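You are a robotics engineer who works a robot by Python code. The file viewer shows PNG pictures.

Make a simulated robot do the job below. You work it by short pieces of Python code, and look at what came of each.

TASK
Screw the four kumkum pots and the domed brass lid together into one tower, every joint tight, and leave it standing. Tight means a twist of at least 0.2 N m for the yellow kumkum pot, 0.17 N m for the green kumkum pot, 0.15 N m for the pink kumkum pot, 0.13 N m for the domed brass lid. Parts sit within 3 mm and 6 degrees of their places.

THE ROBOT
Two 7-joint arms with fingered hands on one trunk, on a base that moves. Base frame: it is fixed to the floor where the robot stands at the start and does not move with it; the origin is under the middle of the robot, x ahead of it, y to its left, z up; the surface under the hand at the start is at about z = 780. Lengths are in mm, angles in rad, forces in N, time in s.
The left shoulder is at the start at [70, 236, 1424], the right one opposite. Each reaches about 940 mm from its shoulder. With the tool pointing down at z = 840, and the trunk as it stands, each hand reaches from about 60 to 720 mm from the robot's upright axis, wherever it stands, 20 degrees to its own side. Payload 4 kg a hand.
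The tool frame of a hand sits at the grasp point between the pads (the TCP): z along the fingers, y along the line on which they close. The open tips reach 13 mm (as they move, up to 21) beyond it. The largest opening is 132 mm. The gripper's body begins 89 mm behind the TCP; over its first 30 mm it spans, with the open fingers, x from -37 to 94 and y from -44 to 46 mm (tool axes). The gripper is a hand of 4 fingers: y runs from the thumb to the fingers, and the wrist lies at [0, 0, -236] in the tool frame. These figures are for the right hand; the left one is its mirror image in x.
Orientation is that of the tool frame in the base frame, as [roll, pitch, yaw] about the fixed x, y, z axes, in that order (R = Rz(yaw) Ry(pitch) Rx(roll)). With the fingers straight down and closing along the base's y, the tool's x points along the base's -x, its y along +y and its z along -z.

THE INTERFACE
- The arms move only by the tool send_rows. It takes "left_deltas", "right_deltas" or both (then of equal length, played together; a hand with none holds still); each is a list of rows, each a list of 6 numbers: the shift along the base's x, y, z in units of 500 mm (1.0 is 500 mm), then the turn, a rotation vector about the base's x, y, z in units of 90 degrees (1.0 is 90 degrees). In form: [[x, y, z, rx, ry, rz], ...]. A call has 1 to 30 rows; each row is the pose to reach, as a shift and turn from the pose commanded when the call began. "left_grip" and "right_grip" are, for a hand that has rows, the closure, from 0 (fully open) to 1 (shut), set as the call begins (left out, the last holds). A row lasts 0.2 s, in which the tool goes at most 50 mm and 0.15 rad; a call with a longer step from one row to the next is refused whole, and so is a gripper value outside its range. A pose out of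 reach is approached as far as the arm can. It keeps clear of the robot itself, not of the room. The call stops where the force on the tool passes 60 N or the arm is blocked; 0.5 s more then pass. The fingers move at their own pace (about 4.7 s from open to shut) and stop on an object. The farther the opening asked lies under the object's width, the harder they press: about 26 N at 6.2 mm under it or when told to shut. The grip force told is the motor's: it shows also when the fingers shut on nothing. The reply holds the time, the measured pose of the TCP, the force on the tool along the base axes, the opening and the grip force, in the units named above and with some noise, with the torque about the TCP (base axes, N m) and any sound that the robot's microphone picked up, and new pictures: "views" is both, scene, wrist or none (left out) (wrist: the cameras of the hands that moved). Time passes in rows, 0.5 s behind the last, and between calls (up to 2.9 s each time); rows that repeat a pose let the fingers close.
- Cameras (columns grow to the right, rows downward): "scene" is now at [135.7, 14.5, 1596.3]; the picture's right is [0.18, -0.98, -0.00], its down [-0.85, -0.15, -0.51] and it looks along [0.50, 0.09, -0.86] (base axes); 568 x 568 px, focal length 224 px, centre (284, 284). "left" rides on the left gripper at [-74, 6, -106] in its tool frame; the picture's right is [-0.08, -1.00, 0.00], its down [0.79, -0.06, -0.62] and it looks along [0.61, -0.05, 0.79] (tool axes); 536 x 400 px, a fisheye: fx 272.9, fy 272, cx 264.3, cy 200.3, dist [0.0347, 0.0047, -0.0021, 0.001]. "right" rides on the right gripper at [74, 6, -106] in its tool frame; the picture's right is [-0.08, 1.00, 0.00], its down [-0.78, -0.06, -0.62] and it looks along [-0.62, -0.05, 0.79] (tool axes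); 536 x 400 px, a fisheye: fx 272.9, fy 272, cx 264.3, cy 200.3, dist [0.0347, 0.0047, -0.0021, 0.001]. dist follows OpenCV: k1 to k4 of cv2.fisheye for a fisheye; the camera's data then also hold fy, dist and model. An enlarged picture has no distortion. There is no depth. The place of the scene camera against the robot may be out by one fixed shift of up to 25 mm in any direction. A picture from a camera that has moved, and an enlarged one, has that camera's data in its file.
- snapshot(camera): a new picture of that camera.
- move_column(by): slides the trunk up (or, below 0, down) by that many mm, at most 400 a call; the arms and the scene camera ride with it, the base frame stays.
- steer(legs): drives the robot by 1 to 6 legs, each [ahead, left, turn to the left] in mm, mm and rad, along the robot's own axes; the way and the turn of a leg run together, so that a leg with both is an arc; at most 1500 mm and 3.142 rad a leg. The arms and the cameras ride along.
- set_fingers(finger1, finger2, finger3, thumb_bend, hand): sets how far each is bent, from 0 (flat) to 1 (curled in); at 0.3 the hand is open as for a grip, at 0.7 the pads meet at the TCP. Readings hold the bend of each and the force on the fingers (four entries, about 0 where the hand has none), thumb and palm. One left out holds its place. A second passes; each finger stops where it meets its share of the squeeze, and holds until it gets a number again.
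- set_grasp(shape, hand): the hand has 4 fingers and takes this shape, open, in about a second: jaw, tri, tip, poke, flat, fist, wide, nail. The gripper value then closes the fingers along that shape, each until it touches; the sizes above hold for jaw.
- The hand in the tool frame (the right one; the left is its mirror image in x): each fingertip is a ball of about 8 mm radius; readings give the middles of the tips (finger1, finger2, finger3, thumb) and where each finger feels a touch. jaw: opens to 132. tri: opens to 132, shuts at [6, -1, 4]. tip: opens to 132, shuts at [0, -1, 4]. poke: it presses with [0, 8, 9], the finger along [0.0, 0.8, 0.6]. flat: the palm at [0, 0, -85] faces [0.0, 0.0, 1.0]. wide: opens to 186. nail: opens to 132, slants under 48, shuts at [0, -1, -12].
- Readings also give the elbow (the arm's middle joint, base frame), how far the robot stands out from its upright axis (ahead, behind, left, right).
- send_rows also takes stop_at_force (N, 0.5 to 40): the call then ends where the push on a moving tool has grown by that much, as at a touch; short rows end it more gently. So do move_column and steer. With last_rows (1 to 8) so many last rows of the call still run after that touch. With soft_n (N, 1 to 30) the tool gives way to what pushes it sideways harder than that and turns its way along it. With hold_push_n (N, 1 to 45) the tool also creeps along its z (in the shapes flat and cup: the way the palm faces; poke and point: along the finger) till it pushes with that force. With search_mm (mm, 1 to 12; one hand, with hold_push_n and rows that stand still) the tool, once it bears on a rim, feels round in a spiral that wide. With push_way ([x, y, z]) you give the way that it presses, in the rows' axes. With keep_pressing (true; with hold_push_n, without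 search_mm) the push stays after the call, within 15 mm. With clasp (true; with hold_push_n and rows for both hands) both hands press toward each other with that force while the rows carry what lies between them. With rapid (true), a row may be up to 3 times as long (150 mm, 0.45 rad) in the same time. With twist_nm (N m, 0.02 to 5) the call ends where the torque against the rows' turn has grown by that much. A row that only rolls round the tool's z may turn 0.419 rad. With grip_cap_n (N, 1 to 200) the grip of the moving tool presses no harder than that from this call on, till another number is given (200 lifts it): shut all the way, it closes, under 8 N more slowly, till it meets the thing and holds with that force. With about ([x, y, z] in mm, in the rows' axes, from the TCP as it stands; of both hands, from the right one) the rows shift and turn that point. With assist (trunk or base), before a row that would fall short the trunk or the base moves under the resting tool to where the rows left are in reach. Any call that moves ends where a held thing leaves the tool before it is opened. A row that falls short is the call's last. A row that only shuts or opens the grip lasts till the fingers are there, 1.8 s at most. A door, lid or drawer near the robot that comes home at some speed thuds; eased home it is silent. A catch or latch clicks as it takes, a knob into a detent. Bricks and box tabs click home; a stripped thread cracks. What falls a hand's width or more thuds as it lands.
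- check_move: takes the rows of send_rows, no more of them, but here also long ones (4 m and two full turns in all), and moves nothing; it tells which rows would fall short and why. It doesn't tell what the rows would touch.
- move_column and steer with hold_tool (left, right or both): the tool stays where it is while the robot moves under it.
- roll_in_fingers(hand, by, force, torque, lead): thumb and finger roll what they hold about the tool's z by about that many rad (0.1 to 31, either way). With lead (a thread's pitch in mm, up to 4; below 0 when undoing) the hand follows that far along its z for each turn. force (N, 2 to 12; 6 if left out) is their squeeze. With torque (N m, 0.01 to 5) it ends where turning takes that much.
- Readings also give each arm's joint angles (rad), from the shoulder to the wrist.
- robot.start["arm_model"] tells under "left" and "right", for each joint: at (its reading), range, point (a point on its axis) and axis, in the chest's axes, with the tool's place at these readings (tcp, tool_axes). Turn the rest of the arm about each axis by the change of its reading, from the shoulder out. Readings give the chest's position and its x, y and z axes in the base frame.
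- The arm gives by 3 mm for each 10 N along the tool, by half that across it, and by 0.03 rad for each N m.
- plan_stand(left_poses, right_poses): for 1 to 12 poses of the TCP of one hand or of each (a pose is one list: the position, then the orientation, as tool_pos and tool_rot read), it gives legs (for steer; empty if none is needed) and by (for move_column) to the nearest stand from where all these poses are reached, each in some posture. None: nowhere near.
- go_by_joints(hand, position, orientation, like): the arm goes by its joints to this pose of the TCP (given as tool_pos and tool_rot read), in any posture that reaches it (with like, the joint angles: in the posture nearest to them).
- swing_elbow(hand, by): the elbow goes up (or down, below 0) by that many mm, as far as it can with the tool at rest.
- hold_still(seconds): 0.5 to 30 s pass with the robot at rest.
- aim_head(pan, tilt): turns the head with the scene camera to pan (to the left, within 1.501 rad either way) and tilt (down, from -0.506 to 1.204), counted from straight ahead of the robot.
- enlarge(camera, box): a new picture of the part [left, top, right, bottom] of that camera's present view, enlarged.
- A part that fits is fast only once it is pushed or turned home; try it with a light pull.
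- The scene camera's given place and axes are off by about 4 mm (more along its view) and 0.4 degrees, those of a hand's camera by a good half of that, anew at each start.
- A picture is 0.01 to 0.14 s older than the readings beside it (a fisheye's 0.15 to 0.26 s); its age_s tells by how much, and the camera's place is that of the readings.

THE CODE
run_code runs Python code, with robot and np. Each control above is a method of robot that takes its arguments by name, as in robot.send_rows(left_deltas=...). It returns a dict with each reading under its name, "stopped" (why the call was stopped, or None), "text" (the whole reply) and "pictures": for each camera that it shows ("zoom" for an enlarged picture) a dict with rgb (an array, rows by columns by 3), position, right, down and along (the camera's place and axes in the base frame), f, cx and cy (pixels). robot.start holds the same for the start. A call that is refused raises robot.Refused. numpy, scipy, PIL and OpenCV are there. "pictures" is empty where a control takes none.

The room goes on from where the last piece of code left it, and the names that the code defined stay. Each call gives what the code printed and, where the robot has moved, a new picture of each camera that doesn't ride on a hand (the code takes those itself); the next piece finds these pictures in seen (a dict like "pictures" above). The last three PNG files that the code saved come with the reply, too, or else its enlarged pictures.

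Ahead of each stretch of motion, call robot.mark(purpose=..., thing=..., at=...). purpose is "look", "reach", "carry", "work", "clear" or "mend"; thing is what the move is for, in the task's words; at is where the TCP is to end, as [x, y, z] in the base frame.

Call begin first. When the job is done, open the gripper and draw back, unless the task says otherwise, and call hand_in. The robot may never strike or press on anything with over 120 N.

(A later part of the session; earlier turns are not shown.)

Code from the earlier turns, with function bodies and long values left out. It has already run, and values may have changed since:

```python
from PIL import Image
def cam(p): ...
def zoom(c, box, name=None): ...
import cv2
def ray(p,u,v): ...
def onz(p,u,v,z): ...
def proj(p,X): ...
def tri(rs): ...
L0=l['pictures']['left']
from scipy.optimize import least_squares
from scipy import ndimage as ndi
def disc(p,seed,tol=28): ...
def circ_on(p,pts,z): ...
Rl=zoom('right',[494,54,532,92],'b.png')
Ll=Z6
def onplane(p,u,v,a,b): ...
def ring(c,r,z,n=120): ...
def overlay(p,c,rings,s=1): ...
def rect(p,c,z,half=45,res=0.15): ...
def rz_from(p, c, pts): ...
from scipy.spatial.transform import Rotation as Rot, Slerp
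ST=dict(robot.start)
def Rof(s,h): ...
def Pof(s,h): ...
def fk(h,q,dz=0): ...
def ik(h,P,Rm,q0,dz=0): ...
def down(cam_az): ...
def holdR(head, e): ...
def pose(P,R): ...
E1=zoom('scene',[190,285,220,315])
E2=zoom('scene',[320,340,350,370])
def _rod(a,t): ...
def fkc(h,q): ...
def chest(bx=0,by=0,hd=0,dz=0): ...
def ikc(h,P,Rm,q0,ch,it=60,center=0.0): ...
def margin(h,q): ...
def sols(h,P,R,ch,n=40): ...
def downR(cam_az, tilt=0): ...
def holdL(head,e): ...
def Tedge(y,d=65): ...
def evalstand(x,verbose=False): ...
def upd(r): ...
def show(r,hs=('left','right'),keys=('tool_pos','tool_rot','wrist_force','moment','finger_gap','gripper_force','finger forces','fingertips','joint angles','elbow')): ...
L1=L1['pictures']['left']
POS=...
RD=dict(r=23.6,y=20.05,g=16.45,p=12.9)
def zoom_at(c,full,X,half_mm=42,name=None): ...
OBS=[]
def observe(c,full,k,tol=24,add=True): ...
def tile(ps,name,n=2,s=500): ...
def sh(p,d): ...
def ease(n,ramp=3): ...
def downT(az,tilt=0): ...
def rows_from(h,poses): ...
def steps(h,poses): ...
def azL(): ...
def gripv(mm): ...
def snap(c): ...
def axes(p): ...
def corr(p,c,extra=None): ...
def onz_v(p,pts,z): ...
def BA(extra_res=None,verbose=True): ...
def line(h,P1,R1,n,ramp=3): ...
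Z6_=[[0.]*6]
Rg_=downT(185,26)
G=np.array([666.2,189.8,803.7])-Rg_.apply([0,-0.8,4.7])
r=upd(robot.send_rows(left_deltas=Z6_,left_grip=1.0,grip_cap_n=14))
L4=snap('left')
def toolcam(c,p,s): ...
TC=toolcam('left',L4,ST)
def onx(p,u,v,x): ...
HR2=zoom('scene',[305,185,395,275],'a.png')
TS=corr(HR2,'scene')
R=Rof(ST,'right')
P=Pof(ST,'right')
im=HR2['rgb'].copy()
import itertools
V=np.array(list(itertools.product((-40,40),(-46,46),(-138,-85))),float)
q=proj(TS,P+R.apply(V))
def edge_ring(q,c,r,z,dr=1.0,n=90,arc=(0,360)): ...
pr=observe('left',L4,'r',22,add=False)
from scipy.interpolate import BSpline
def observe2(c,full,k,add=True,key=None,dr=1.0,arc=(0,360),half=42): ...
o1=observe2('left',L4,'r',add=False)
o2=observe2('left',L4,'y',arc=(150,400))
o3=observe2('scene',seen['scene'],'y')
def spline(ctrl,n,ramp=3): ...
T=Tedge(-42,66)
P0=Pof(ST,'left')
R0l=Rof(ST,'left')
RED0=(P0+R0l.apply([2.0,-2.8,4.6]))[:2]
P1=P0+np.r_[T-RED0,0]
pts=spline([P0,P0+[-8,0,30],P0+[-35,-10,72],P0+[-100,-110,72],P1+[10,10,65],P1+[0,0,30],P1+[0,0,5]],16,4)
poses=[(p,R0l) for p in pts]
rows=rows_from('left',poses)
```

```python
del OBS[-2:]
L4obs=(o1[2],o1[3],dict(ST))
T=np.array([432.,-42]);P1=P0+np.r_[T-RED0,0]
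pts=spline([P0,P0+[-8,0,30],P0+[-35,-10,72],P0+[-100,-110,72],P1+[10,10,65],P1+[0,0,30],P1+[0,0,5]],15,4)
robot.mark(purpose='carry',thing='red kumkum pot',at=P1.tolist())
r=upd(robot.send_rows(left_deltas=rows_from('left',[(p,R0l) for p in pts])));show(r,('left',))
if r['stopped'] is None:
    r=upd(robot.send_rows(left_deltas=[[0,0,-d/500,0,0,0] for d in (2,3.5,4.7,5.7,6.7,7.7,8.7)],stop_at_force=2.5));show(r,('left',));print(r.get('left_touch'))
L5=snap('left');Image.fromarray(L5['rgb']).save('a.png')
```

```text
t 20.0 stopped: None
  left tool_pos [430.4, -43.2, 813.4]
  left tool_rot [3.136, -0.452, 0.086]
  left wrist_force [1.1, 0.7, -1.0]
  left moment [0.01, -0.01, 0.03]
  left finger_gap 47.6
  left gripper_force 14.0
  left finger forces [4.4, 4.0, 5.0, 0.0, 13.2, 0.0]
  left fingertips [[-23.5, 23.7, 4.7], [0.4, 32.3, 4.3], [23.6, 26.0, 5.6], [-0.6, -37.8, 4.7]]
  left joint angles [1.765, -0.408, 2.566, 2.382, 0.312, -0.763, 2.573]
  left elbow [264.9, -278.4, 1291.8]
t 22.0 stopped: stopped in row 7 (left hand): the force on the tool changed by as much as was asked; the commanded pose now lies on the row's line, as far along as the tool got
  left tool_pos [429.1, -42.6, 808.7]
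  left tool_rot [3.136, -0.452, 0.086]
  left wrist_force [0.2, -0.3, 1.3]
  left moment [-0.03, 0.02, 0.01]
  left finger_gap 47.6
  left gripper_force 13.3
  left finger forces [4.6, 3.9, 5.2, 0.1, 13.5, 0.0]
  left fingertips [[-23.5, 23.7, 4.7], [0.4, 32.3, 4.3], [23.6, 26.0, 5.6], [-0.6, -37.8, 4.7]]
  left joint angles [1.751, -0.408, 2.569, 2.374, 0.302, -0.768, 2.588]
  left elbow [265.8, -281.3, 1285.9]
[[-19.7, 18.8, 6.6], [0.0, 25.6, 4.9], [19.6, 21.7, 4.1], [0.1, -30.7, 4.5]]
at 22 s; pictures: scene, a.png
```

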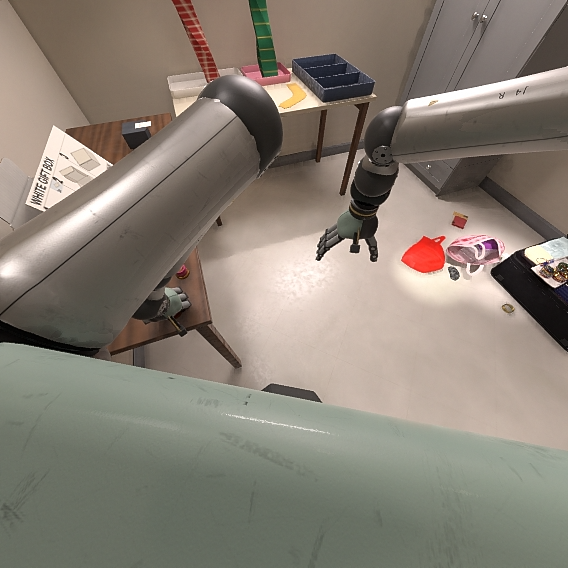

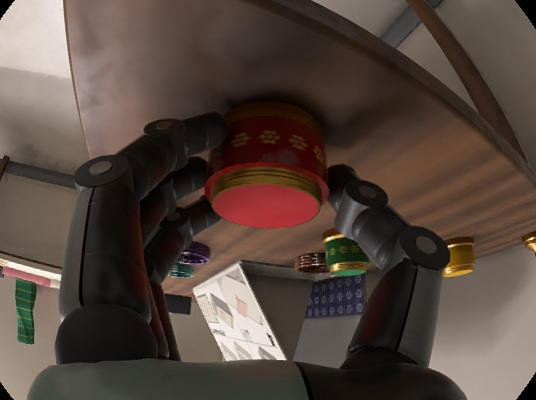

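```python
def refine(c,k,p,ct):
    q=corr(p,c);z=POS[k][2];cc,_=circ_on(q,ct[::max(1,len(ct)//60)],z)
    c2,g=edge_ring(q,cc[:2],cc[2]+.1,z,0.6);cc2,sd=circ_on(q,c2,z)
    ok=np.abs(np.linalg.norm(onz_v(q,c2,z)[:,:2]-cc2[:2],axis=1)-cc2[2])<0.25
    print(c,k,cc,cc2,round(sd,2),ok.mean().round(2));return (c,k,p,c2[ok])
OBS=[refine(*o) for o in OBS]
POS['r4']=np.array([667.7,191,822.]);OBS.append(('left','r4',L4obs[0],L4obs[1]))
TOUCH=[('r4','left',L4obs[2],np.array([2.2,-2.7,4.6]),np.array([1.0,.4]))]
def xres(cal,pos):
    out=[]
    for k,h,s,pt,sd in TOUCH:
        X=Pof(s,h)+Rof(s,h).apply(pt);d=np.r_[pos[k][:2]-X[:2],0];y=Rof(s,h).apply([0,1,0]);x=np.cross(y,[0,0,1.])
        out+= [d@x/sd[0],d@y/sd[1]]
    for k in pos:
        if k[0]=='r' and k!='r': out.append((pos[k][2]-pos['r'][2])/0.2)
    return np.array(out)
BA(xres)
TC0=(Pof(ST,'left')+Rof(ST,'left').apply([2.2,-2.7,4.6]))[:2];print('tower',TC0)
# right hand path
RH=holdR(20,17);zh=RH.apply([0,0,1])
PH=np.r_[TC0,803.5]-RH.apply([0,-0.8,4.6])
Pr=Pof(ST,'right');n=24
pr_=spline([Pr,Pr+[30,120,-10],PH-220*zh+[60,-90,0],PH-110*zh,PH-70*zh],n,4)
sl=Slerp([0,1],Rot.concatenate([Rof(ST,'right'),RH]))
posesR=[(p,sl(min(1,s*1.08))) for p,s in zip(pr_,ease(n,4))];print(steps('right',posesR));print(pr_.round()[::2])
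print(robot.check_move(right_deltas=rows_from('right',posesR))['text'])
```

```text
scene g [566.99  62.7   16.14] [566.97  62.7   16.58] 0.04 1.0
left g [567.32  66.09  16.36] [567.32  66.1   16.75] 0.03 1.0
right g [566.95  64.52  16.42] [566.98  64.52  16.69] 0.02 1.0
scene p [ 549.04 -118.16   12.72] [ 549.06 -118.16   13.12] 0.03 1.0
left p [ 549.55 -114.37   12.73] [ 549.53 -114.36   13.15] 0.02 1.0
right p [ 548.89 -116.36   12.86] [ 548.91 -116.34   13.17] 0.02 1.0
scene y [579.23 230.08  19.79] [579.27 230.1   20.17] 0.06 1.0
right y [579.62 232.04  19.97] [579.63 232.08  20.21] 0.03 1.0
scene r [665.76 188.34  23.29] [665.76 188.35  23.61] 0.08 1.0
scene r [666.66 190.88  23.29] [666.71 190.97  23.63] 0.08 1.0
scene y [580.35 232.94  19.86] [580.35 232.96  20.19] 0.06 1.0
scene g [567.89  65.41  16.27] [567.88  65.4   16.67] 0.04 1.0
scene p [ 549.74 -115.67   12.68] [ 549.73 -115.69   13.09] 0.04 1.0
left r [666.08 191.07  23.35] [666.18 191.18  23.67] 0.05 1.0
left p [ 548.96 -115.32   12.88] [ 548.95 -115.32   13.19] 0.02 1.0
left p [ 548.74 -118.59   12.85] [ 548.71 -118.57   13.18] 0.02 1.0
left r [666.2  189.5   23.54] [666.3  189.59  23.83] 0.03 1.0
scene g [567.39  64.98  16.32] [567.39  64.98  16.68] 0.04 1.0
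scene p [ 549.11 -115.93   12.74] [ 549.1  -115.93   13.13] 0.03 1.0
scene [-0.67  5.07  9.11  5.81 -4.13  3.79] +- [1.75 2.97 2.01 3.34 2.09 1.79]
left [-0.15  2.54  2.58 -1.64  1.8   2.56] +- [0.54 1.67 1.17 2.26 1.6  1.69]
right [ 0.49  0.62  1.92 -2.1   0.46 -3.13] +- [1.21 1.6  1.89 3.88 2.85 2.19]
g [567.65  64.39 820.98] +- [0.76 0.52 2.07]
p [ 549.45 -116.59  821.62] +- [0.76 0.56 2.14]
r [666.53 189.69 821.8 ] +- [0.89 0.57 1.98]
r4 [667.15 190.54 821.83] +- [0.77 0.37 1.98]
y [580.3  231.78 820.98] +- [0.93 0.68 2.21]
{'r': np.float64(23.68158875293145), 'y': np.float64(20.18502435493867), 'g': np.float64(16.71584932820801), 'p': np.float64(13.193849471843725)} cost 14.347690443650873
[[ 0.2  -0.26  0.26  0.35  0.25  0.08]
 [-0.96  0.65  0.04 -0.88 -1.19 -1.12]
 [ 0.73 -0.18 -0.37  0.45  0.97 -0.35]
 [ 0.64  0.15 -0.09 -0.13  0.6   1.6 ]
 [-0.61 -0.21  0.25  0.06 -0.47  0.03]
 [ 0.03  0.04  0.08 -0.19  0.04 -0.28]
 [ 0.1   0.02 -0.03  0.08  0.32 -0.45]
 [ 0.18  0.1   0.01 -0.33  0.72 -0.08]
 [-0.28 -0.1   0.04  0.51 -1.24  0.7 ]]
tower [432.85 -39.59]
(np.float64(23.97149910229983), 0.0846849888084256)
[[ 232. -522.  926.]
 [ 239. -493.  923.]
 [ 250. -447.  917.]
 [ 259. -400.  910.]
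 [ 268. -354.  902.]
 [ 277. -308.  892.]
 [ 285. -262.  882.]
 [ 294. -216.  871.]
 [ 305. -170.  860.]
 [ 319. -126.  849.]
 [ 339.  -85.  836.]
 [ 360.  -66.  827.]]
every row is in reach
right fingertips at the last pose, as now bent (base frame): [[337.0, 7.0, 803.0], [344.0, 9.0, 825.0], [350.0, 12.0, 847.0], [394.0, -131.0, 825.0]]
at 22 s; pictures: scene
```

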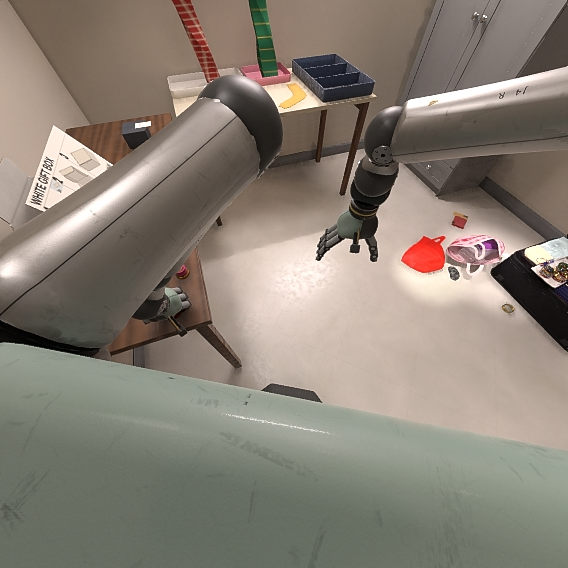

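```python
P0=Pof(ST,'left');AZ=210
RY=downT(AZ);GY=np.r_[POS['y'][:2],803.0]-RY.apply([0,-1.5,4.6])
n=24
def planL():
    P0=Pof(ST,'left')
    pl=spline([P0,P0+[0,0,35],P0+[5,10,80],P0+[60,120,85],GY+[-5,-10,80],GY+[0,0,40],GY],n,4)
    e=ease(n,4);return [(p,downT(185+(AZ-185)*min(1,max(0,(s-.1)/.65)),26*max(0,1-(i+1)/10))) for i,(p,s) in enumerate(zip(pl,e))]
posesL=planL();print(steps('left',posesL));print(np.array([p for p,_ in posesL]).round())
c=robot.check_move(left_deltas=rows_from('left',posesL),right_deltas=rows_from('right',posesR));print(c['text'])
if c['text'].startswith('every row'):
    robot.mark(purpose='clear',thing='red kumkum pot',at=P0.tolist())
    r=upd(robot.send_rows(left_deltas=Z6_,left_grip=gripv(76)));show(r,('left',),('tool_pos','finger_gap','fingertips'))
    robot.mark(purpose='reach',thing='red kumkum pot',at=PH.tolist())
    r=upd(robot.set_grasp(shape='tip',hand='right'));show(r,('right',),('tool_pos','finger_gap','fingertips','bend'))
    POS['rT']=np.r_[TC0,POS['r'][2]]
    o1=observe2('left',snap('left'),'rT')
    robot.mark(purpose='reach',thing='yellow kumkum pot',at=GY.tolist())
    r=upd(robot.send_rows(left_deltas=rows_from('left',planL()),right_deltas=rows_from('right',posesR),right_grip=gripv(82)));show(r);print(GY)
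    L6=snap('left');R6=snap('right');Image.fromarray(np.hstack([L6['rgb'],R6['rgb']])).save('a.png')
```

```text
(np.float64(19.85881572669305), 0.055505375965144425)
[[429. -43. 814.]
 [429. -42. 824.]
 [430. -41. 838.]
 [433. -35. 857.]
 [438. -25. 873.]
 [446.  -9. 882.]
 [455.   8. 887.]
 [464.  26. 890.]
 [473.  43. 891.]
 [482.  61. 892.]
 [492.  78. 892.]
 [501.  95. 892.]
 [511. 113. 891.]
 [521. 130. 891.]
 [532. 147. 889.]
 [542. 164. 887.]
 [552. 181. 884.]
 [562. 197. 879.]
 [571. 212. 871.]
 [577. 224. 856.]
 [580. 229. 837.]
 [581. 230. 822.]
 [581. 230. 813.]
 [581. 230. 808.]]
every row is in reach
left fingertips at the last pose, as now bent (base frame): [[574.0, 199.0, 802.0], [598.0, 203.0, 802.0], [615.0, 220.0, 802.0], [563.0, 264.0, 803.0]]
right fingertips at the last pose, as now bent (base frame): [[337.0, 7.0, 803.0], [344.0, 9.0, 825.0], [350.0, 12.0, 847.0], [394.0, -131.0, 825.0]]
t 24.3 stopped: None
  left tool_pos [432.3, -42.5, 809.4]
  left finger_gap 76.7
  left fingertips [[-23.3, 44.9, 5.0], [0.1, 46.1, 5.1], [23.6, 46.2, 6.0], [-0.4, -48.1, 4.0]]
t 25.2 stopped: None
  right tool_pos [231.0, -527.9, 926.1]
  right finger_gap 132.3
  right fingertips [[22.7, 99.0, -9.2], [-0.4, 74.0, 5.2], [-22.5, 98.9, -8.9], [-0.4, -76.6, 4.5]]
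  right bend [0.05, 0.3, 0.05, 0.26]
left rT [433.83 -40.35  23.72] 0.08 1.0
t 31.3 stopped: None
  left tool_pos [580.7, 233.8, 805.1]
  left tool_rot [3.141, 0.01, 0.52]
  left wrist_force [0.0, -0.2, -0.2]
  left moment [-0.01, 0.03, 0.02]
  left finger_gap 76.7
  left gripper_force 0.0
  left finger forces [0.1, 0.0, 0.1, 0.0, 0.1, 0.1]
  left fingertips [[-23.3, 44.9, 5.0], [0.1, 46.1, 5.1], [23.6, 46.2, 6.0], [-0.4, -48.1, 4.0]]
  left joint angles [1.857, 0.721, 2.187, 1.506, 0.778, 0.264, 2.169]
  left elbow [461.2, 49.0, 1306.7]
  right tool_pos [364.4, -60.7, 828.5]
  right tool_rot [3.138, 1.276, -2.793]
  right wrist_force [0.0, 1.3, -0.1]
  right moment [0.02, -0.04, 0.0]
  right finger_gap 82.2
  right gripper_force 0.1
  right finger forces [0.1, 0.0, 0.0, 0.1, 0.1, 0.1]
  right fingertips [[22.5, 98.3, -7.8], [0.4, 49.0, 4.9], [-23.5, 97.3, -8.8], [0.4, -50.8, 2.7]]
  right joint angles [1.066, -0.255, -2.428, 1.557, 0.775, -0.77, -0.387]
  right elbow [62.7, -418.2, 1074.9]
[581.05 230.48 807.6 ]
at 31 s; pictures: scene, a.png
```

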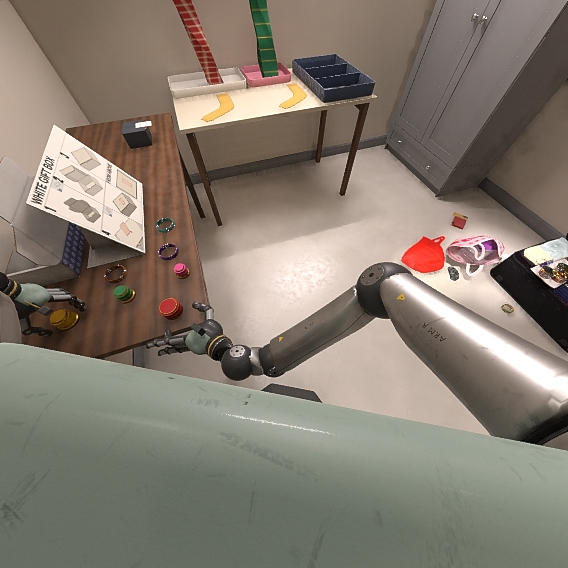

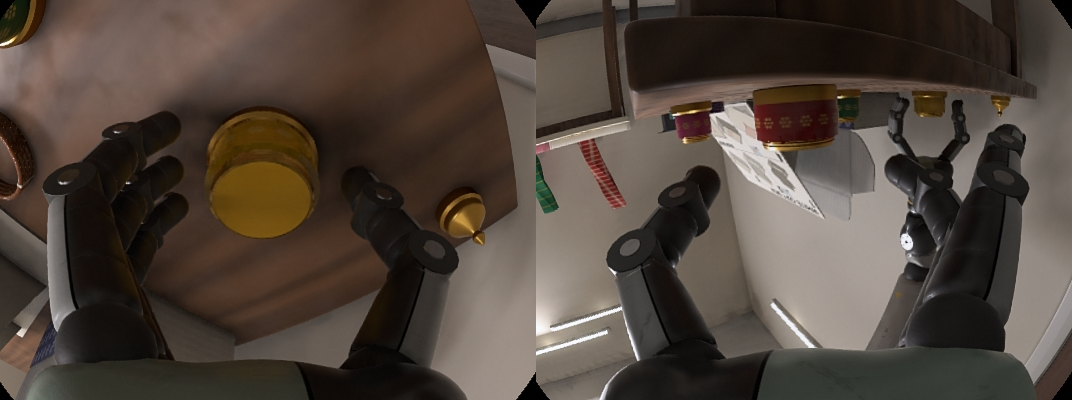

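```python
ST6=dict(ST)
o1=observe2('left',L6,'y');o2=observe2('scene',seen['scene'],'rT')
Ll6=zoom_at('left',corr(L6,'left'),np.array([533,373,795.]),32)
Rr6=zoom_at('right',corr(R6,'right'),np.r_[TC0,800.],40)
Rp6=zoom_at('right',corr(R6,'right'),np.r_[POS['p'][:2],800.],32)
Rl6=zoom_at('right',corr(R6,'right'),np.array([533,373,797.]),30)
tile([o1[0],Ll6],'a.png',2,536);tile([Rr6,Rp6,Rl6],'b.png',3,536)
BA(xres)
print(cam(corr(Rr6,'right')))
```

```text
left y [582.98 233.53  20.72] 0.11 1.0
scene rT [434.03 -39.83  23.62] 0.04 1.0
scene [-0.43  4.85  9.92  4.53 -3.99  4.53] +- [1.64 2.63 1.81 3.1  2.05 1.75]
left [-0.02  0.53  3.9  -2.7   1.23  2.62] +- [0.49 1.17 0.99 1.97 1.53 1.58]
right [-0.16  0.12  3.17 -1.97  1.96 -2.52] +- [1.15 1.57 1.57 3.87 2.65 2.17]
g [568.05  64.54 819.37] +- [0.52 0.44 1.49]
p [ 549.91 -116.67  819.6 ] +- [0.57 0.47 1.55]
r [667.44 189.98 819.74] +- [0.66 0.51 1.43]
r4 [667.38 190.55 819.75] +- [0.74 0.36 1.43]
rT [434.22 -40.25 819.73] +- [0.93 0.71 1.43]
y [580.48 231.79 820.14] +- [0.59 0.55 1.44]
{'r': np.float64(23.711200675172318), 'y': np.float64(20.215991126866474), 'g': np.float64(16.720734305412442), 'p': np.float64(13.200536427629144)} cost 19.591597959028732
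[[ 0.06  0.15  0.05 -0.38  0.11  0.15]
 [ 0.35  0.03  0.4   0.06  0.45  0.13]
 [-1.13  0.8   0.02 -1.06 -1.44 -1.36]
 [ 0.74 -0.1  -0.5   0.37  0.35 -0.3 ]
 [-0.12 -0.91  0.29  0.74 -0.11 -0.02]
 [ 0.72  0.18 -0.21  0.02  1.22  1.58]
 [-0.61 -0.11  0.11  0.01 -0.46  0.05]
 [-0.01  0.01  0.13 -0.18  0.18 -0.23]
 [ 0.1   0.07 -0.06 -0.2   0.21 -0.52]
 [ 0.12  0.06  0.03 -0.21  0.52 -0.16]
 [ 0.12  0.06 -0.   -0.4   0.7  -0.01]
 [-0.35 -0.18  0.07  1.02 -1.62  0.9 ]]
{'position': array([250.14, -97.61, 789.43]), 'right': array([-0.32,  0.94,  0.07]), 'down': array([-0.32, -0.18,  0.93]), 'along': array([0.89, 0.28, 0.36]), 'f': 1144.8, 'cx': 293.2, 'cy': 663.8, 'age_s': 0.253}
at 31 s; pictures: a.png, b.png
```

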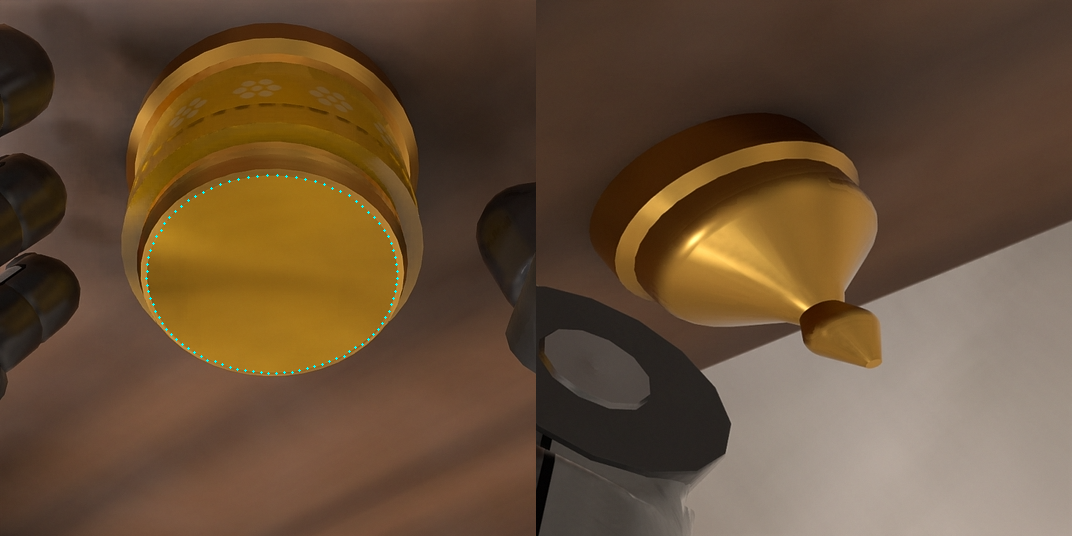

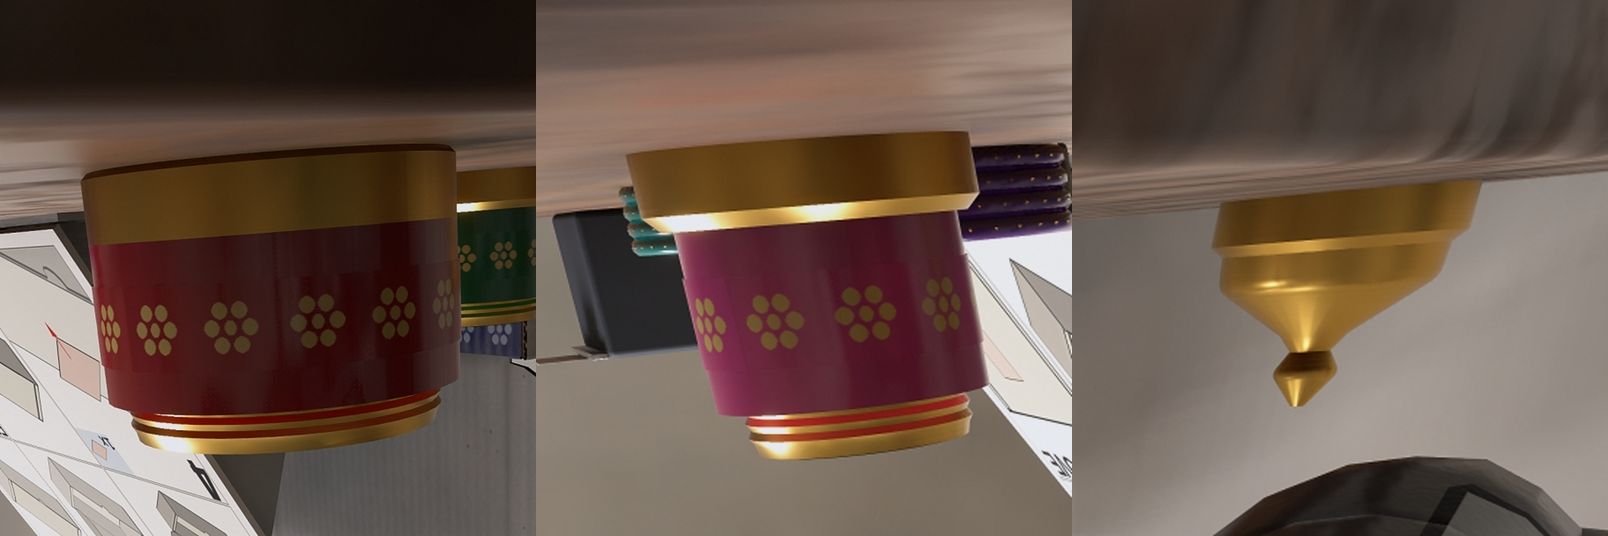

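```python
def side(q,c,z0,z1,half=36,res=0.12,grid=True):
    o=np.array(q['position']);d=np.array(c[:2])-o[:2];d/=np.linalg.norm(d);e=np.array([d[1],-d[0]])
    us=np.arange(-half,half,res);zs=np.arange(z1,z0,-res);U,Zz=np.meshgrid(us,zs)
    P=np.stack([c[0]+e[0]*U.ravel(),c[1]+e[1]*U.ravel(),Zz.ravel()],1)
    uv=proj(q,P).reshape(*U.shape,2).astype(np.float32);im=cv2.remap(q['rgb'],uv[...,0],uv[...,1],cv2.INTER_CUBIC)
    im=(255*(im/255.)**0.7).astype(np.uint8)
    if grid:
        for z_ in range(int(np.ceil(z0/5))*5,int(z1),5):
            v=int(round((z1-z_)/res));cv2.putText(im,str(z_),(0,v+4),0,0.4,(0,255,255),1)
            for u_ in range(-30,31,5): cv2.circle(im,(int(round((u_+half)/res)),v),2 if u_==0 else 1,(0,255,255),-1)
    return im,e
lt=tri([ray(corr(Rl,'right'),340,294),ray(corr(Ll,'left'),240,184),ray(corr(Ll6,'left'),873-536,362),ray(corr(Rl6,'right'),1297-1072,406)]);print(lt)
POS['l']=lt[0]
ims=[side(corr(p,'right'),POS[k],772,828,res=.14)[0] for p,k in((Rr6,'rT'),(Rp6,'p'),(Rl6,'l'))]
Image.fromarray(np.hstack(ims)).save('a.png')
```

```text
(array([531.73, 370.46, 817.43]), [0.9343435499841888, 1.134016662852942, 0.3121403678418569, 1.0159554744693093])
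at 31 s; pictures: a.png
```

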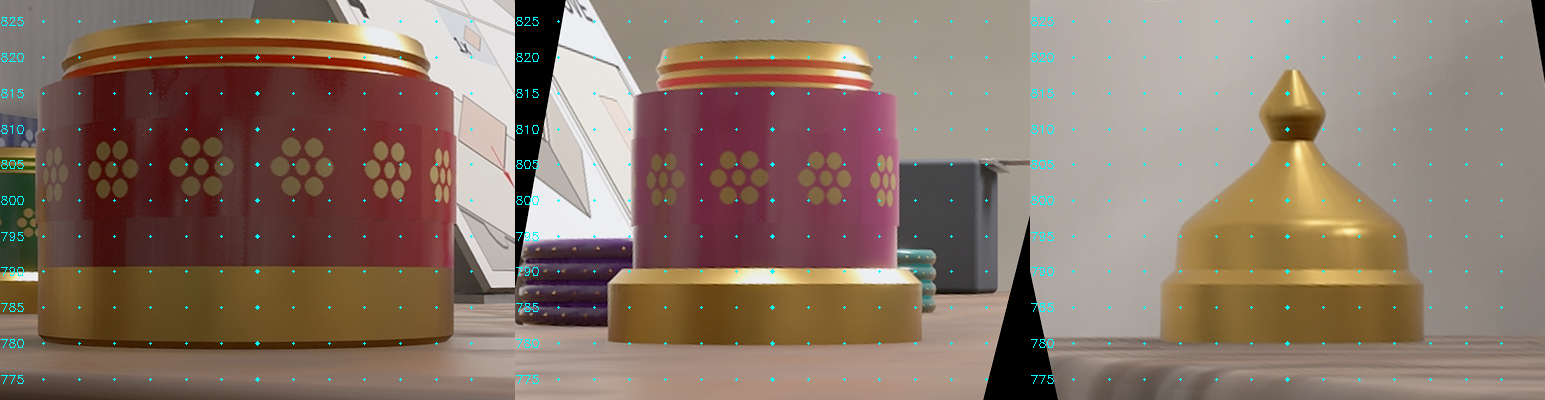

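```python
TC0=np.array([433.8,-39.6])
RH=holdR(23,17);PH=np.r_[TC0,805.3]-RH.apply([0,-0.9,4.2])
GY=np.r_[POS['y'][:2],802.5]-RY.apply([0,-1.5,4.6])
robot.mark(purpose='reach',thing='red kumkum pot',at=PH.tolist())
r=upd(robot.send_rows(left_deltas=rows_from('left',line('left',GY,RY,7)),right_deltas=rows_from('right',line('right',PH,RH,7)),left_grip=gripv(62)));show(r,keys=('tool_pos','tool_rot','wrist_force','finger forces','joint angles'));print(GY,PH)
if r['stopped'] is None and np.linalg.norm(Pof(ST,'right')-PH)<3 and max(r['right_finger forces'])<1:
    robot.mark(purpose='reach',thing='yellow kumkum pot',at=GY.tolist())
    r=upd(robot.send_rows(left_deltas=Z6_,right_deltas=Z6_,left_grip=1.0,right_grip=1.0,grip_cap_n=22));print(r['text'])
L7=snap('left');R7=snap('right');Image.fromarray(np.hstack([L7['rgb'],R7['rgb']])).save('a.png')
```

```text
t 33.7 stopped: None
  left tool_pos [579.2, 227.3, 807.7]
  left tool_rot [-3.139, -0.006, 0.525]
  left wrist_force [0.7, 0.2, -0.3]
  left finger forces [0.0, 0.1, 0.0, 0.0, 0.0, 0.0]
  left joint angles [1.866, 0.696, 2.182, 1.538, 0.768, 0.243, 2.173]
  right tool_pos [429.6, -42.0, 804.2]
  right tool_rot [3.137, 1.271, -2.743]
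  right wrist_force [1.0, -0.7, -0.3]
  right finger forces [0.0, 0.0, 0.0, 0.0, 0.0, 0.1]
  right joint angles [0.819, -0.222, -2.1, 1.272, 0.482, -0.452, -0.536]
[581.23 230.49 807.1 ] [429.75 -40.34 806.53]
t: 37.0
left_tool_pos: [579.1, 227.3, 807.8]
left_tool_rot: [-3.14, -0.006, 0.525]
left_wrist_force: [1.2, 0.4, 0.6]
left_mean force: [-0.08, 0.03, 0.02]
left_moment: [-0.01, -0.04, 0.01]
left_finger_gap: 36.1
left_gripper_force: 16.1
left_shape: jaw
left_bend: [0.72, 0.57, 0.59, 0.56]
left_finger forces: [4.4, 4.5, 8.0, 0.1, 13.2, 0.0]
left_fingertips: [[-22.3, 3.3, 4.2], [-0.2, 30.3, 4.7], [24.0, 25.8, 4.9], [0.0, -31.8, 2.9]]
left_touch: [[-16.6, 3.1, 4.2], [1.2, 24.6, 5.4], [20.4, 21.0, 5.1], [0.7, -25.7, 4.2]]
left_joint angles: [1.866, 0.696, 2.182, 1.536, 0.768, 0.243, 2.173]
left_elbow: [462.8, 41.1, 1307.4]
right_tool_pos: [427.1, -40.1, 804.6]
right_tool_rot: [3.107, 1.271, -2.767]
right_wrist_force: [-2.9, 0.7, 1.9]
right_mean force: [-0.97, 0.47, 0.21]
right_moment: [0.26, 0.18, 0.14]
right_finger_gap: 51.0
right_gripper_force: 22.4
right_shape: tip
right_bend: [0.12, 0.56, 0.27, 0.53]
right_finger forces: [3.5, 21.1, 0.0, 0.0, 21.2, 0.0]
right_fingertips: [[22.8, 93.0, -4.6], [0.5, 31.4, 5.3], [-22.3, 77.7, 3.7], [-0.4, -36.9, 3.0]]
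right_touch: [[27.3, 91.1, -1.8], [-0.2, 27.4, 5.6], -, [-0.1, -29.1, 3.6]]
right_joint angles: [0.82, -0.22, -2.096, 1.276, 0.473, -0.447, -0.527]
right_elbow: [25.2, -390.1, 1017.9]
left joints allow a turn about the tool's z of: [5.585, -1.571]
right joints allow a turn about the tool's z of: [1.222, -0.698]
trunk travel left (down, up): [-734.0, 206.0]
robot x, y, heading: [-96.5, -83.2, -0.775]
stands out: [399.0, 288.0, 750.0, 301.0]
chest position: [-93.5, -84.5, 1254.6]
chest axes: [[0.7159, -0.6982, -0.0022], [0.6982, 0.7159, -0.0026], [0.0034, 0.0003, 1.0]]
head pan, tilt: [0.178, 1.037]
at 37 s; pictures: scene, a.png
```

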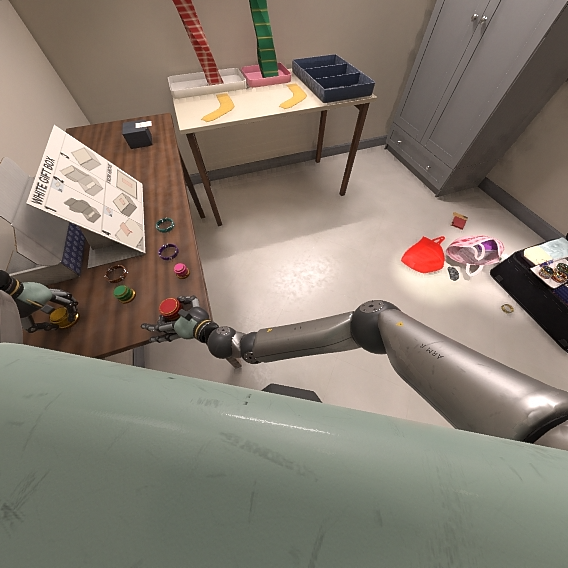

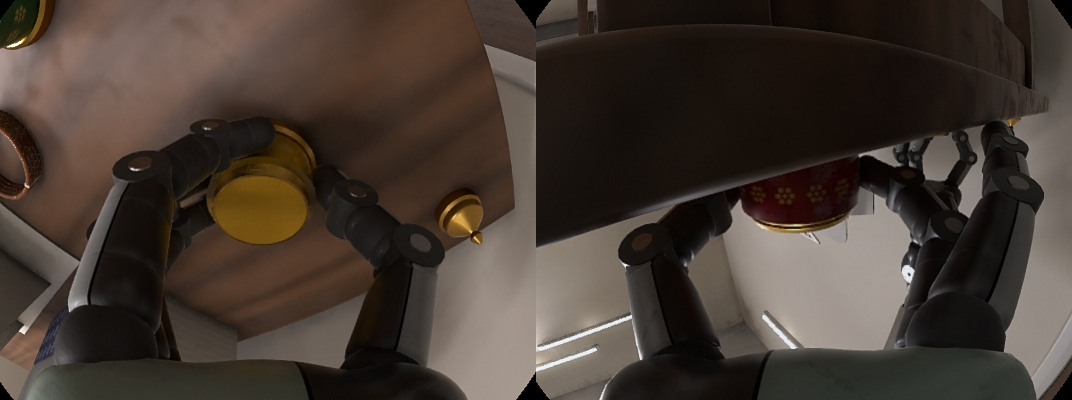

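```python
robot.mark(purpose='work',thing='red kumkum pot',at=PH.tolist())
r=upd(robot.set_fingers(finger1=0.0,hand='right'));print(r['text'])
L7=snap('left');R7=snap('right');S7=snap('scene');ST7=dict(ST)
POS['y7']=POS['y']+[3,2,0];POS['rH']=POS['rT'].copy()
o1=observe2('left',L7,'y7',add=False);o2=observe2('scene',S7,'rH',add=False)
Rr7=zoom_at('right',corr(R7,'right'),np.r_[TC0,812.],40)
tile([o1[0],o2[0],side(corr(Rr7,'right'),o2[1],780,852)[0]],'a.png',3,536)
print('yellow in tool',Rof(ST,'left').inv().apply(np.r_[o1[1][:2],POS['y7'][2]]-Pof(ST,'left')))
print(cam(L7))
```

```text
t: 37.9
left_tool_pos: [579.4, 227.2, 807.8]
left_tool_rot: [-3.14, -0.006, 0.525]
left_wrist_force: [-0.5, 0.3, 0.0]
left_mean force: [-0.48, 0.08, 0.55]
left_moment: [-0.01, 0.0, 0.01]
left_finger_gap: 35.7
left_gripper_force: 15.1
left_shape: jaw
left_bend: [0.72, 0.57, 0.59, 0.56]
left_finger forces: [4.3, 4.5, 8.2, 0.1, 13.2, 0.1]
left_fingertips: [[-22.3, 3.3, 4.2], [-0.2, 30.3, 4.7], [24.0, 25.8, 4.9], [0.0, -31.8, 2.9]]
left_touch: [[-17.4, 3.5, 3.5], [1.3, 24.1, 5.3], [20.7, 21.0, 5.0], [1.6, -25.4, 2.9]]
left_joint angles: [1.868, 0.696, 2.18, 1.538, 0.768, 0.243, 2.173]
left_elbow: [462.8, 41.1, 1307.4]
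right_tool_pos: [427.6, -42.4, 804.4]
right_tool_rot: [3.14, 1.272, -2.745]
right_wrist_force: [0.4, 0.2, 0.2]
right_mean force: [-0.77, -0.24, 0.35]
right_moment: [-0.01, 0.02, -0.01]
right_finger_gap: 131.3
right_gripper_force: 21.2
right_shape: fingers
right_bend: [0.0, 0.56, 0.27, 0.53]
right_finger forces: [0.0, 21.0, 0.0, 0.0, 21.3, 0.0]
right_fingertips: [[23.3, 107.2, -16.3], [0.5, 31.4, 5.3], [-22.3, 77.7, 3.7], [-0.4, -36.9, 3.0]]
right_touch: [-, [-0.3, 27.1, 5.4], -, [0.4, -29.8, 3.4]]
right_joint angles: [0.819, -0.222, -2.1, 1.271, 0.482, -0.452, -0.536]
right_elbow: [24.8, -392.4, 1017.5]
trunk travel left (down, up): [-734.0, 206.0]
robot x, y, heading: [-96.4, -83.3, -0.775]
stands out: [401.0, 288.0, 750.0, 301.0]
chest position: [-92.9, -84.6, 1254.6]
chest axes: [[0.7158, -0.6983, -0.0026], [0.6983, 0.7158, -0.0028], [0.0038, 0.0002, 1.0]]
head pan, tilt: [0.178, 1.037]
left y7 [587.19 231.25  20.42] 0.22 0.84
scene rH [435.17 -41.94  23.83] 0.21 0.78
yellow in tool [  8.85   0.38 -12.29]
{'position': array([518.5, 185.2, 913.2]), 'right': array([-0.57,  0.82,  0.  ]), 'down': array([0.65, 0.44, 0.62]), 'along': array([ 0.51,  0.35, -0.78]), 'f': 272.9, 'cx': 264.3, 'cy': 200.3, 'fy': 272.0, 'dist': array([ 0.03,  0.  , -0.  ,  0.  ]), 'model': 'fisheye', 'age_s': 0.168}
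at 38 s; pictures: scene, a.png
```

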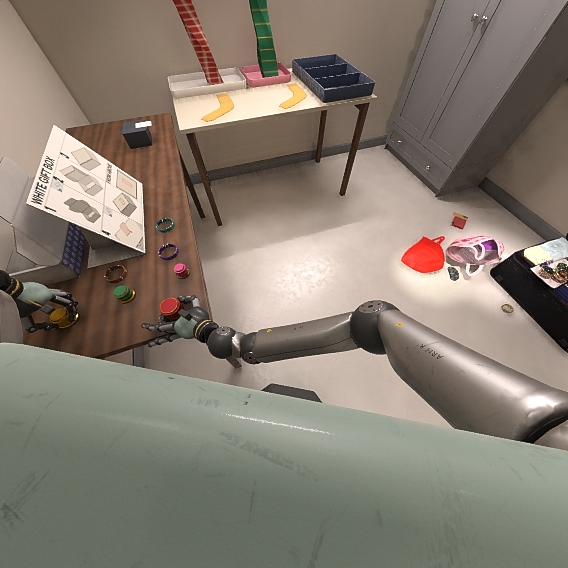

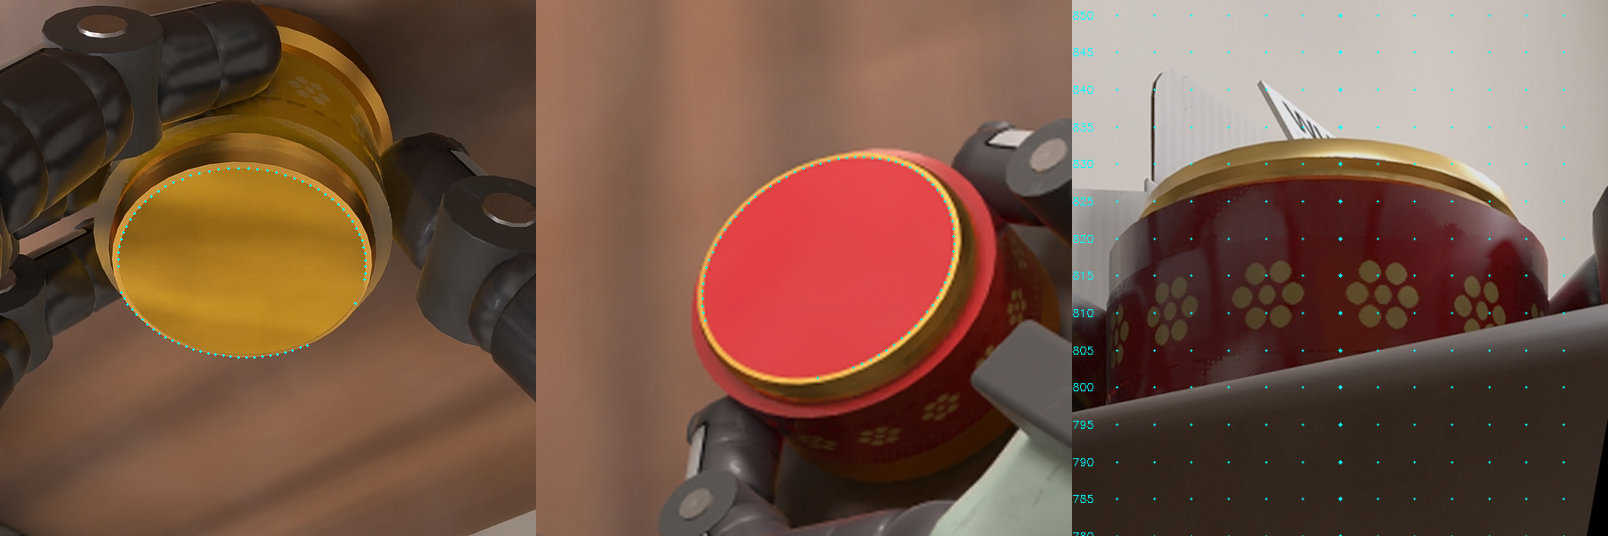

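```python
def basis(n):
    n=np.array(n,float);n/=np.linalg.norm(n);a=np.cross([0,1.,0],n);a/=np.linalg.norm(a);return a,np.cross(n,a),n
def ring_pts(X,n,r,dz,t):
    a,b,n=basis(n);r=np.asarray(r,float)
    return X+dz*n+(np.cos(t)[:,None,None]*a+np.sin(t)[:,None,None]*b)*r.reshape(1,-1,1)
def ring_edges(q,X,n,r,dz,dr,arc=None,N=80):
    az=np.degrees(np.arctan2(*(np.array(q['position'])-X)[1::-1]))
    t=np.radians(az+np.linspace(*(arc or(-180,180)),N));rs=np.arange(r-dr,r+dr,0.03)
    uv=proj(q,ring_pts(X,n,rs,dz,t).reshape(-1,3)).reshape(N,-1,2).astype(np.float32)
    v=cv2.remap(q['rgb'].astype(np.float32),uv[...,0],uv[...,1],cv2.INTER_CUBIC,borderMode=cv2.BORDER_REPLICATE)
    g=np.linalg.norm(ndi.gaussian_filter1d(v,3,axis=1,order=1,mode='nearest'),axis=2);i=g.argmax(1)
    ok=(i>2)&(i<len(rs)-3)&(g.max(1)>0.35)
    return uv[np.arange(N),i].astype(float)[ok]
def ring_res(q,pts,X,n,r,dz):
    n=basis(n)[2];d=np.outer((pts[:,0]-q['cx'])/q['f'],q['right'])+np.outer((pts[:,1]-q['cy'])/q['f'],q['down'])+q['along']
    o=np.array(q['position']);C=X+dz*n;P=o+d*(((C-o)@n)/(d@n))[:,None];return np.linalg.norm(P-C,axis=1)-r
def fit3d(q,X0,rings,zprior=None,tilt0=(0,0),drs=(.7,.5,.4),tsd=0.1):
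    x=np.r_[X0,tilt0]
    for dr in drs:
        E=[ring_edges(q,x[:3],[x[3],x[4],1],r_,dz,dr,arc) for r_,dz,arc in rings]
        def f(x):
            o=[ring_res(q,e,x[:3],[x[3],x[4],1],r_,dz) for e,(r_,dz,arc) in zip(E,rings)]
            o.append((x[3:]-tilt0)/tsd*.1)
            if zprior: o.append(np.full(100,(x[2]-zprior[0])/zprior[1]*.03))
            return np.concatenate(o)
        s=least_squares(f,x,loss='cauchy',f_scale=.1,x_scale=[1,1,1,.02,.02]);x=s.x
    im=(255*(q['rgb']/255.)**.7).astype(np.uint8);az=np.degrees(np.arctan2(*(np.array(q['position'])-x[:3])[1::-1]))
    for r_,dz,arc in rings:
        for a in proj(q,ring_pts(x[:3],[x[3],x[4],1],r_,dz,np.radians(az+np.linspace(*(arc or(-180,180)),50)))[:,0]): cv2.circle(im,tuple(a.round().astype(int).tolist()),1,(0,255,255),-1)
    print('X',x[:3],'tilt deg',np.degrees(x[3:]),'res',[np.percentile(ring_res(q,e,x[:3],[x[3],x[4],1],r_,dz),[20,50,80]) for e,(r_,dz,arc) in zip(E,rings) if len(e)])
    return x,im
xr,im1=fit3d(corr(o2[2],'scene'),np.r_[o2[1][:2],820],[(23.7,0,None)],zprior=(820.3,.3))
q7=corr(o1[2],'left')
xy,im2=fit3d(q7,np.r_[586.8,231,820],[(20.2,0,(-130,130)),(21.4,0,None)])
xy,im3=fit3d(q7,xy[:3],[(20.2,0,(-130,130)),(21.4,0,None),(25.6,-6.5,(-110,-10)),(25.6,-6.5,(50,110))],tilt0=xy[3:])
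tile([im1,im2,im3],'a.png',3,536)
```

```text
X [435.   -42.29 820.26] tilt deg [0.28 0.01] res [array([-0.07, -0.02,  0.04])]
X [587.26 231.2  819.43] tilt deg [ 1.35 -0.61] res [array([0.02, 0.05, 0.19]), array([-0.11, -0.05, -0.01])]
X [587.53 231.38 819.02] tilt deg [ 1.12 -0.85] res [array([0.02, 0.11, 0.25]), array([-0.04, -0.04, -0.  ]), array([-0.04, -0.01,  0.02]), array([-0.04, -0.01,  0.02])]
at 38 s; pictures: a.png
```

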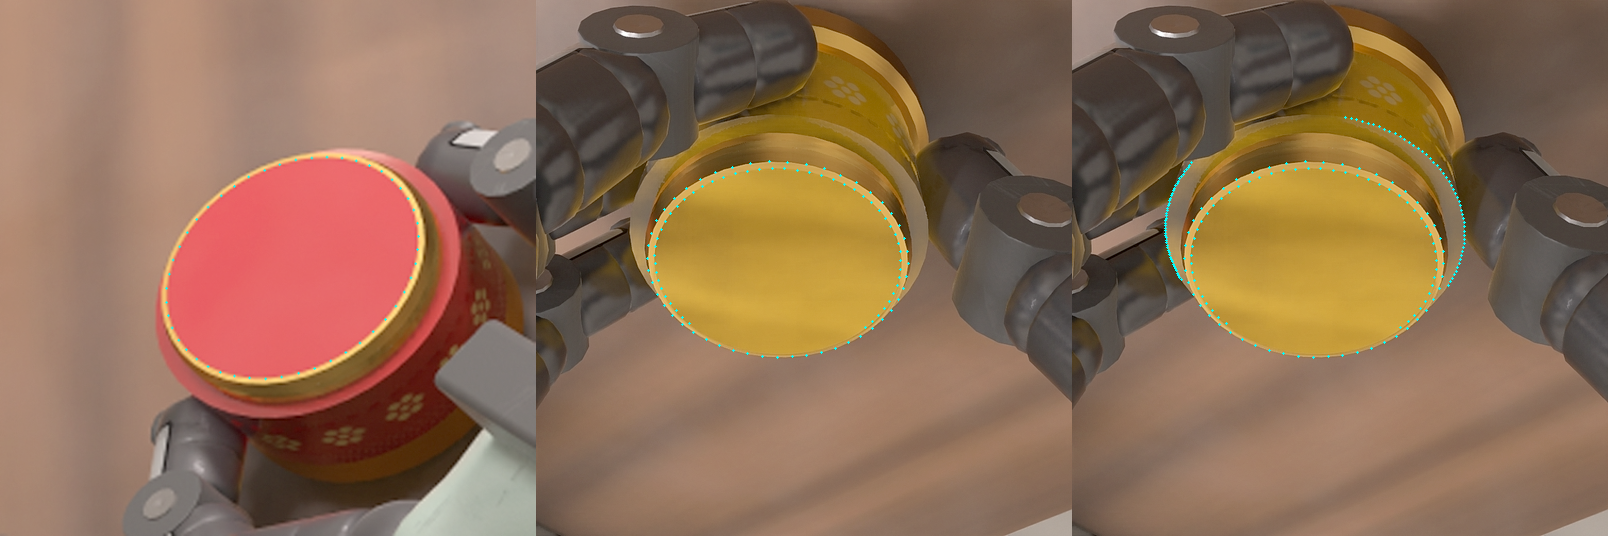

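```python
TC0=np.array([434.5,-41.3])
OFF=np.array([8.5,0.0,27.7])   # skirt's bottom centre in the tool frame
AZ=218;R1=downT(AZ);P0=Pof(ST,'left')
P1=np.r_[TC0,826.5]-R1.apply(OFF)
n=15
pl=spline([P0,P0+[0,0,35],P0+[-5,-10,75],(P0+P1)/2*[1,1,0]+[0,0,888],P1+[8,15,32],P1+[0,0,15],P1],n,4)
sl=Slerp([0,1],Rot.concatenate([Rof(ST,'left'),R1]))
poses=[(p,sl(min(1,s))) for p,s in zip(pl,ease(n,4))];print(steps('left',poses),pl.round()[::2])
rows=rows_from('left',poses);c=robot.check_move(left_deltas=rows);print(c['text'])
robot.mark(purpose='carry',thing='yellow kumkum pot',at=(P1-[0,0,10]).tolist())
r=upd(robot.send_rows(left_deltas=rows));show(r,('left',));print(P1,r['left_touch'],r['right_tool_pos'],r['chest position'])
L8=snap('left');R8=snap('right');Image.fromarray(np.hstack([L8['rgb'],R8['rgb']])).save('a.png')
Xb=Pof(ST,'left')+Rof(ST,'left').apply(OFF)
Rz=zoom_at('right',corr(R8,'right'),np.r_[TC0,830.],44);Lz=zoom_at('left',corr(L8,'left'),Xb+[0,0,15],48)
tile([Lz,side(corr(Rz,'right'),TC0,795,867)[0]],'b.png',2,700)
```

```text
(np.float64(31.31140994251241), 0.011529954020528402) [[579. 227. 816.]
 [576. 220. 854.]
 [550. 173. 881.]
 [519. 118. 886.]
 [489.  64. 887.]
 [458.   9. 885.]
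 [433. -37. 874.]
 [428. -47. 854.]]
every row is in reach
left fingertips at the last pose, as now bent (base frame): [[412.0, -64.0, 851.0], [446.0, -70.0, 850.0], [462.0, -52.0, 850.0], [408.0, -21.0, 852.0]]
t 41.4 stopped: None
  left tool_pos [428.1, -46.8, 856.2]
  left tool_rot [3.136, 0.008, 0.67]
  left wrist_force [-0.5, -0.7, -0.7]
  left moment [0.0, 0.02, 0.04]
  left finger_gap 35.2
  left gripper_force 15.5
  left finger forces [4.0, 4.9, 8.9, 0.0, 12.6, 0.0]
  left fingertips [[-22.3, 3.3, 4.2], [-0.2, 30.3, 4.7], [24.0, 25.8, 4.9], [0.0, -31.8, 2.9]]
  left joint angles [2.023, -0.115, 2.386, 2.253, 0.719, -0.059, 2.665]
  left elbow [332.0, -200.4, 1387.0]
[427.8  -46.53 854.2 ] [[-17.1, 3.8, 3.9], [0.7, 23.9, 4.9], [20.8, 20.6, 5.4], [0.7, -25.5, 2.8]] [428.0, -42.1, 803.5] [-95.3, -86.2, 1256.0]
at 41 s; pictures: scene, a.png, b.png
```

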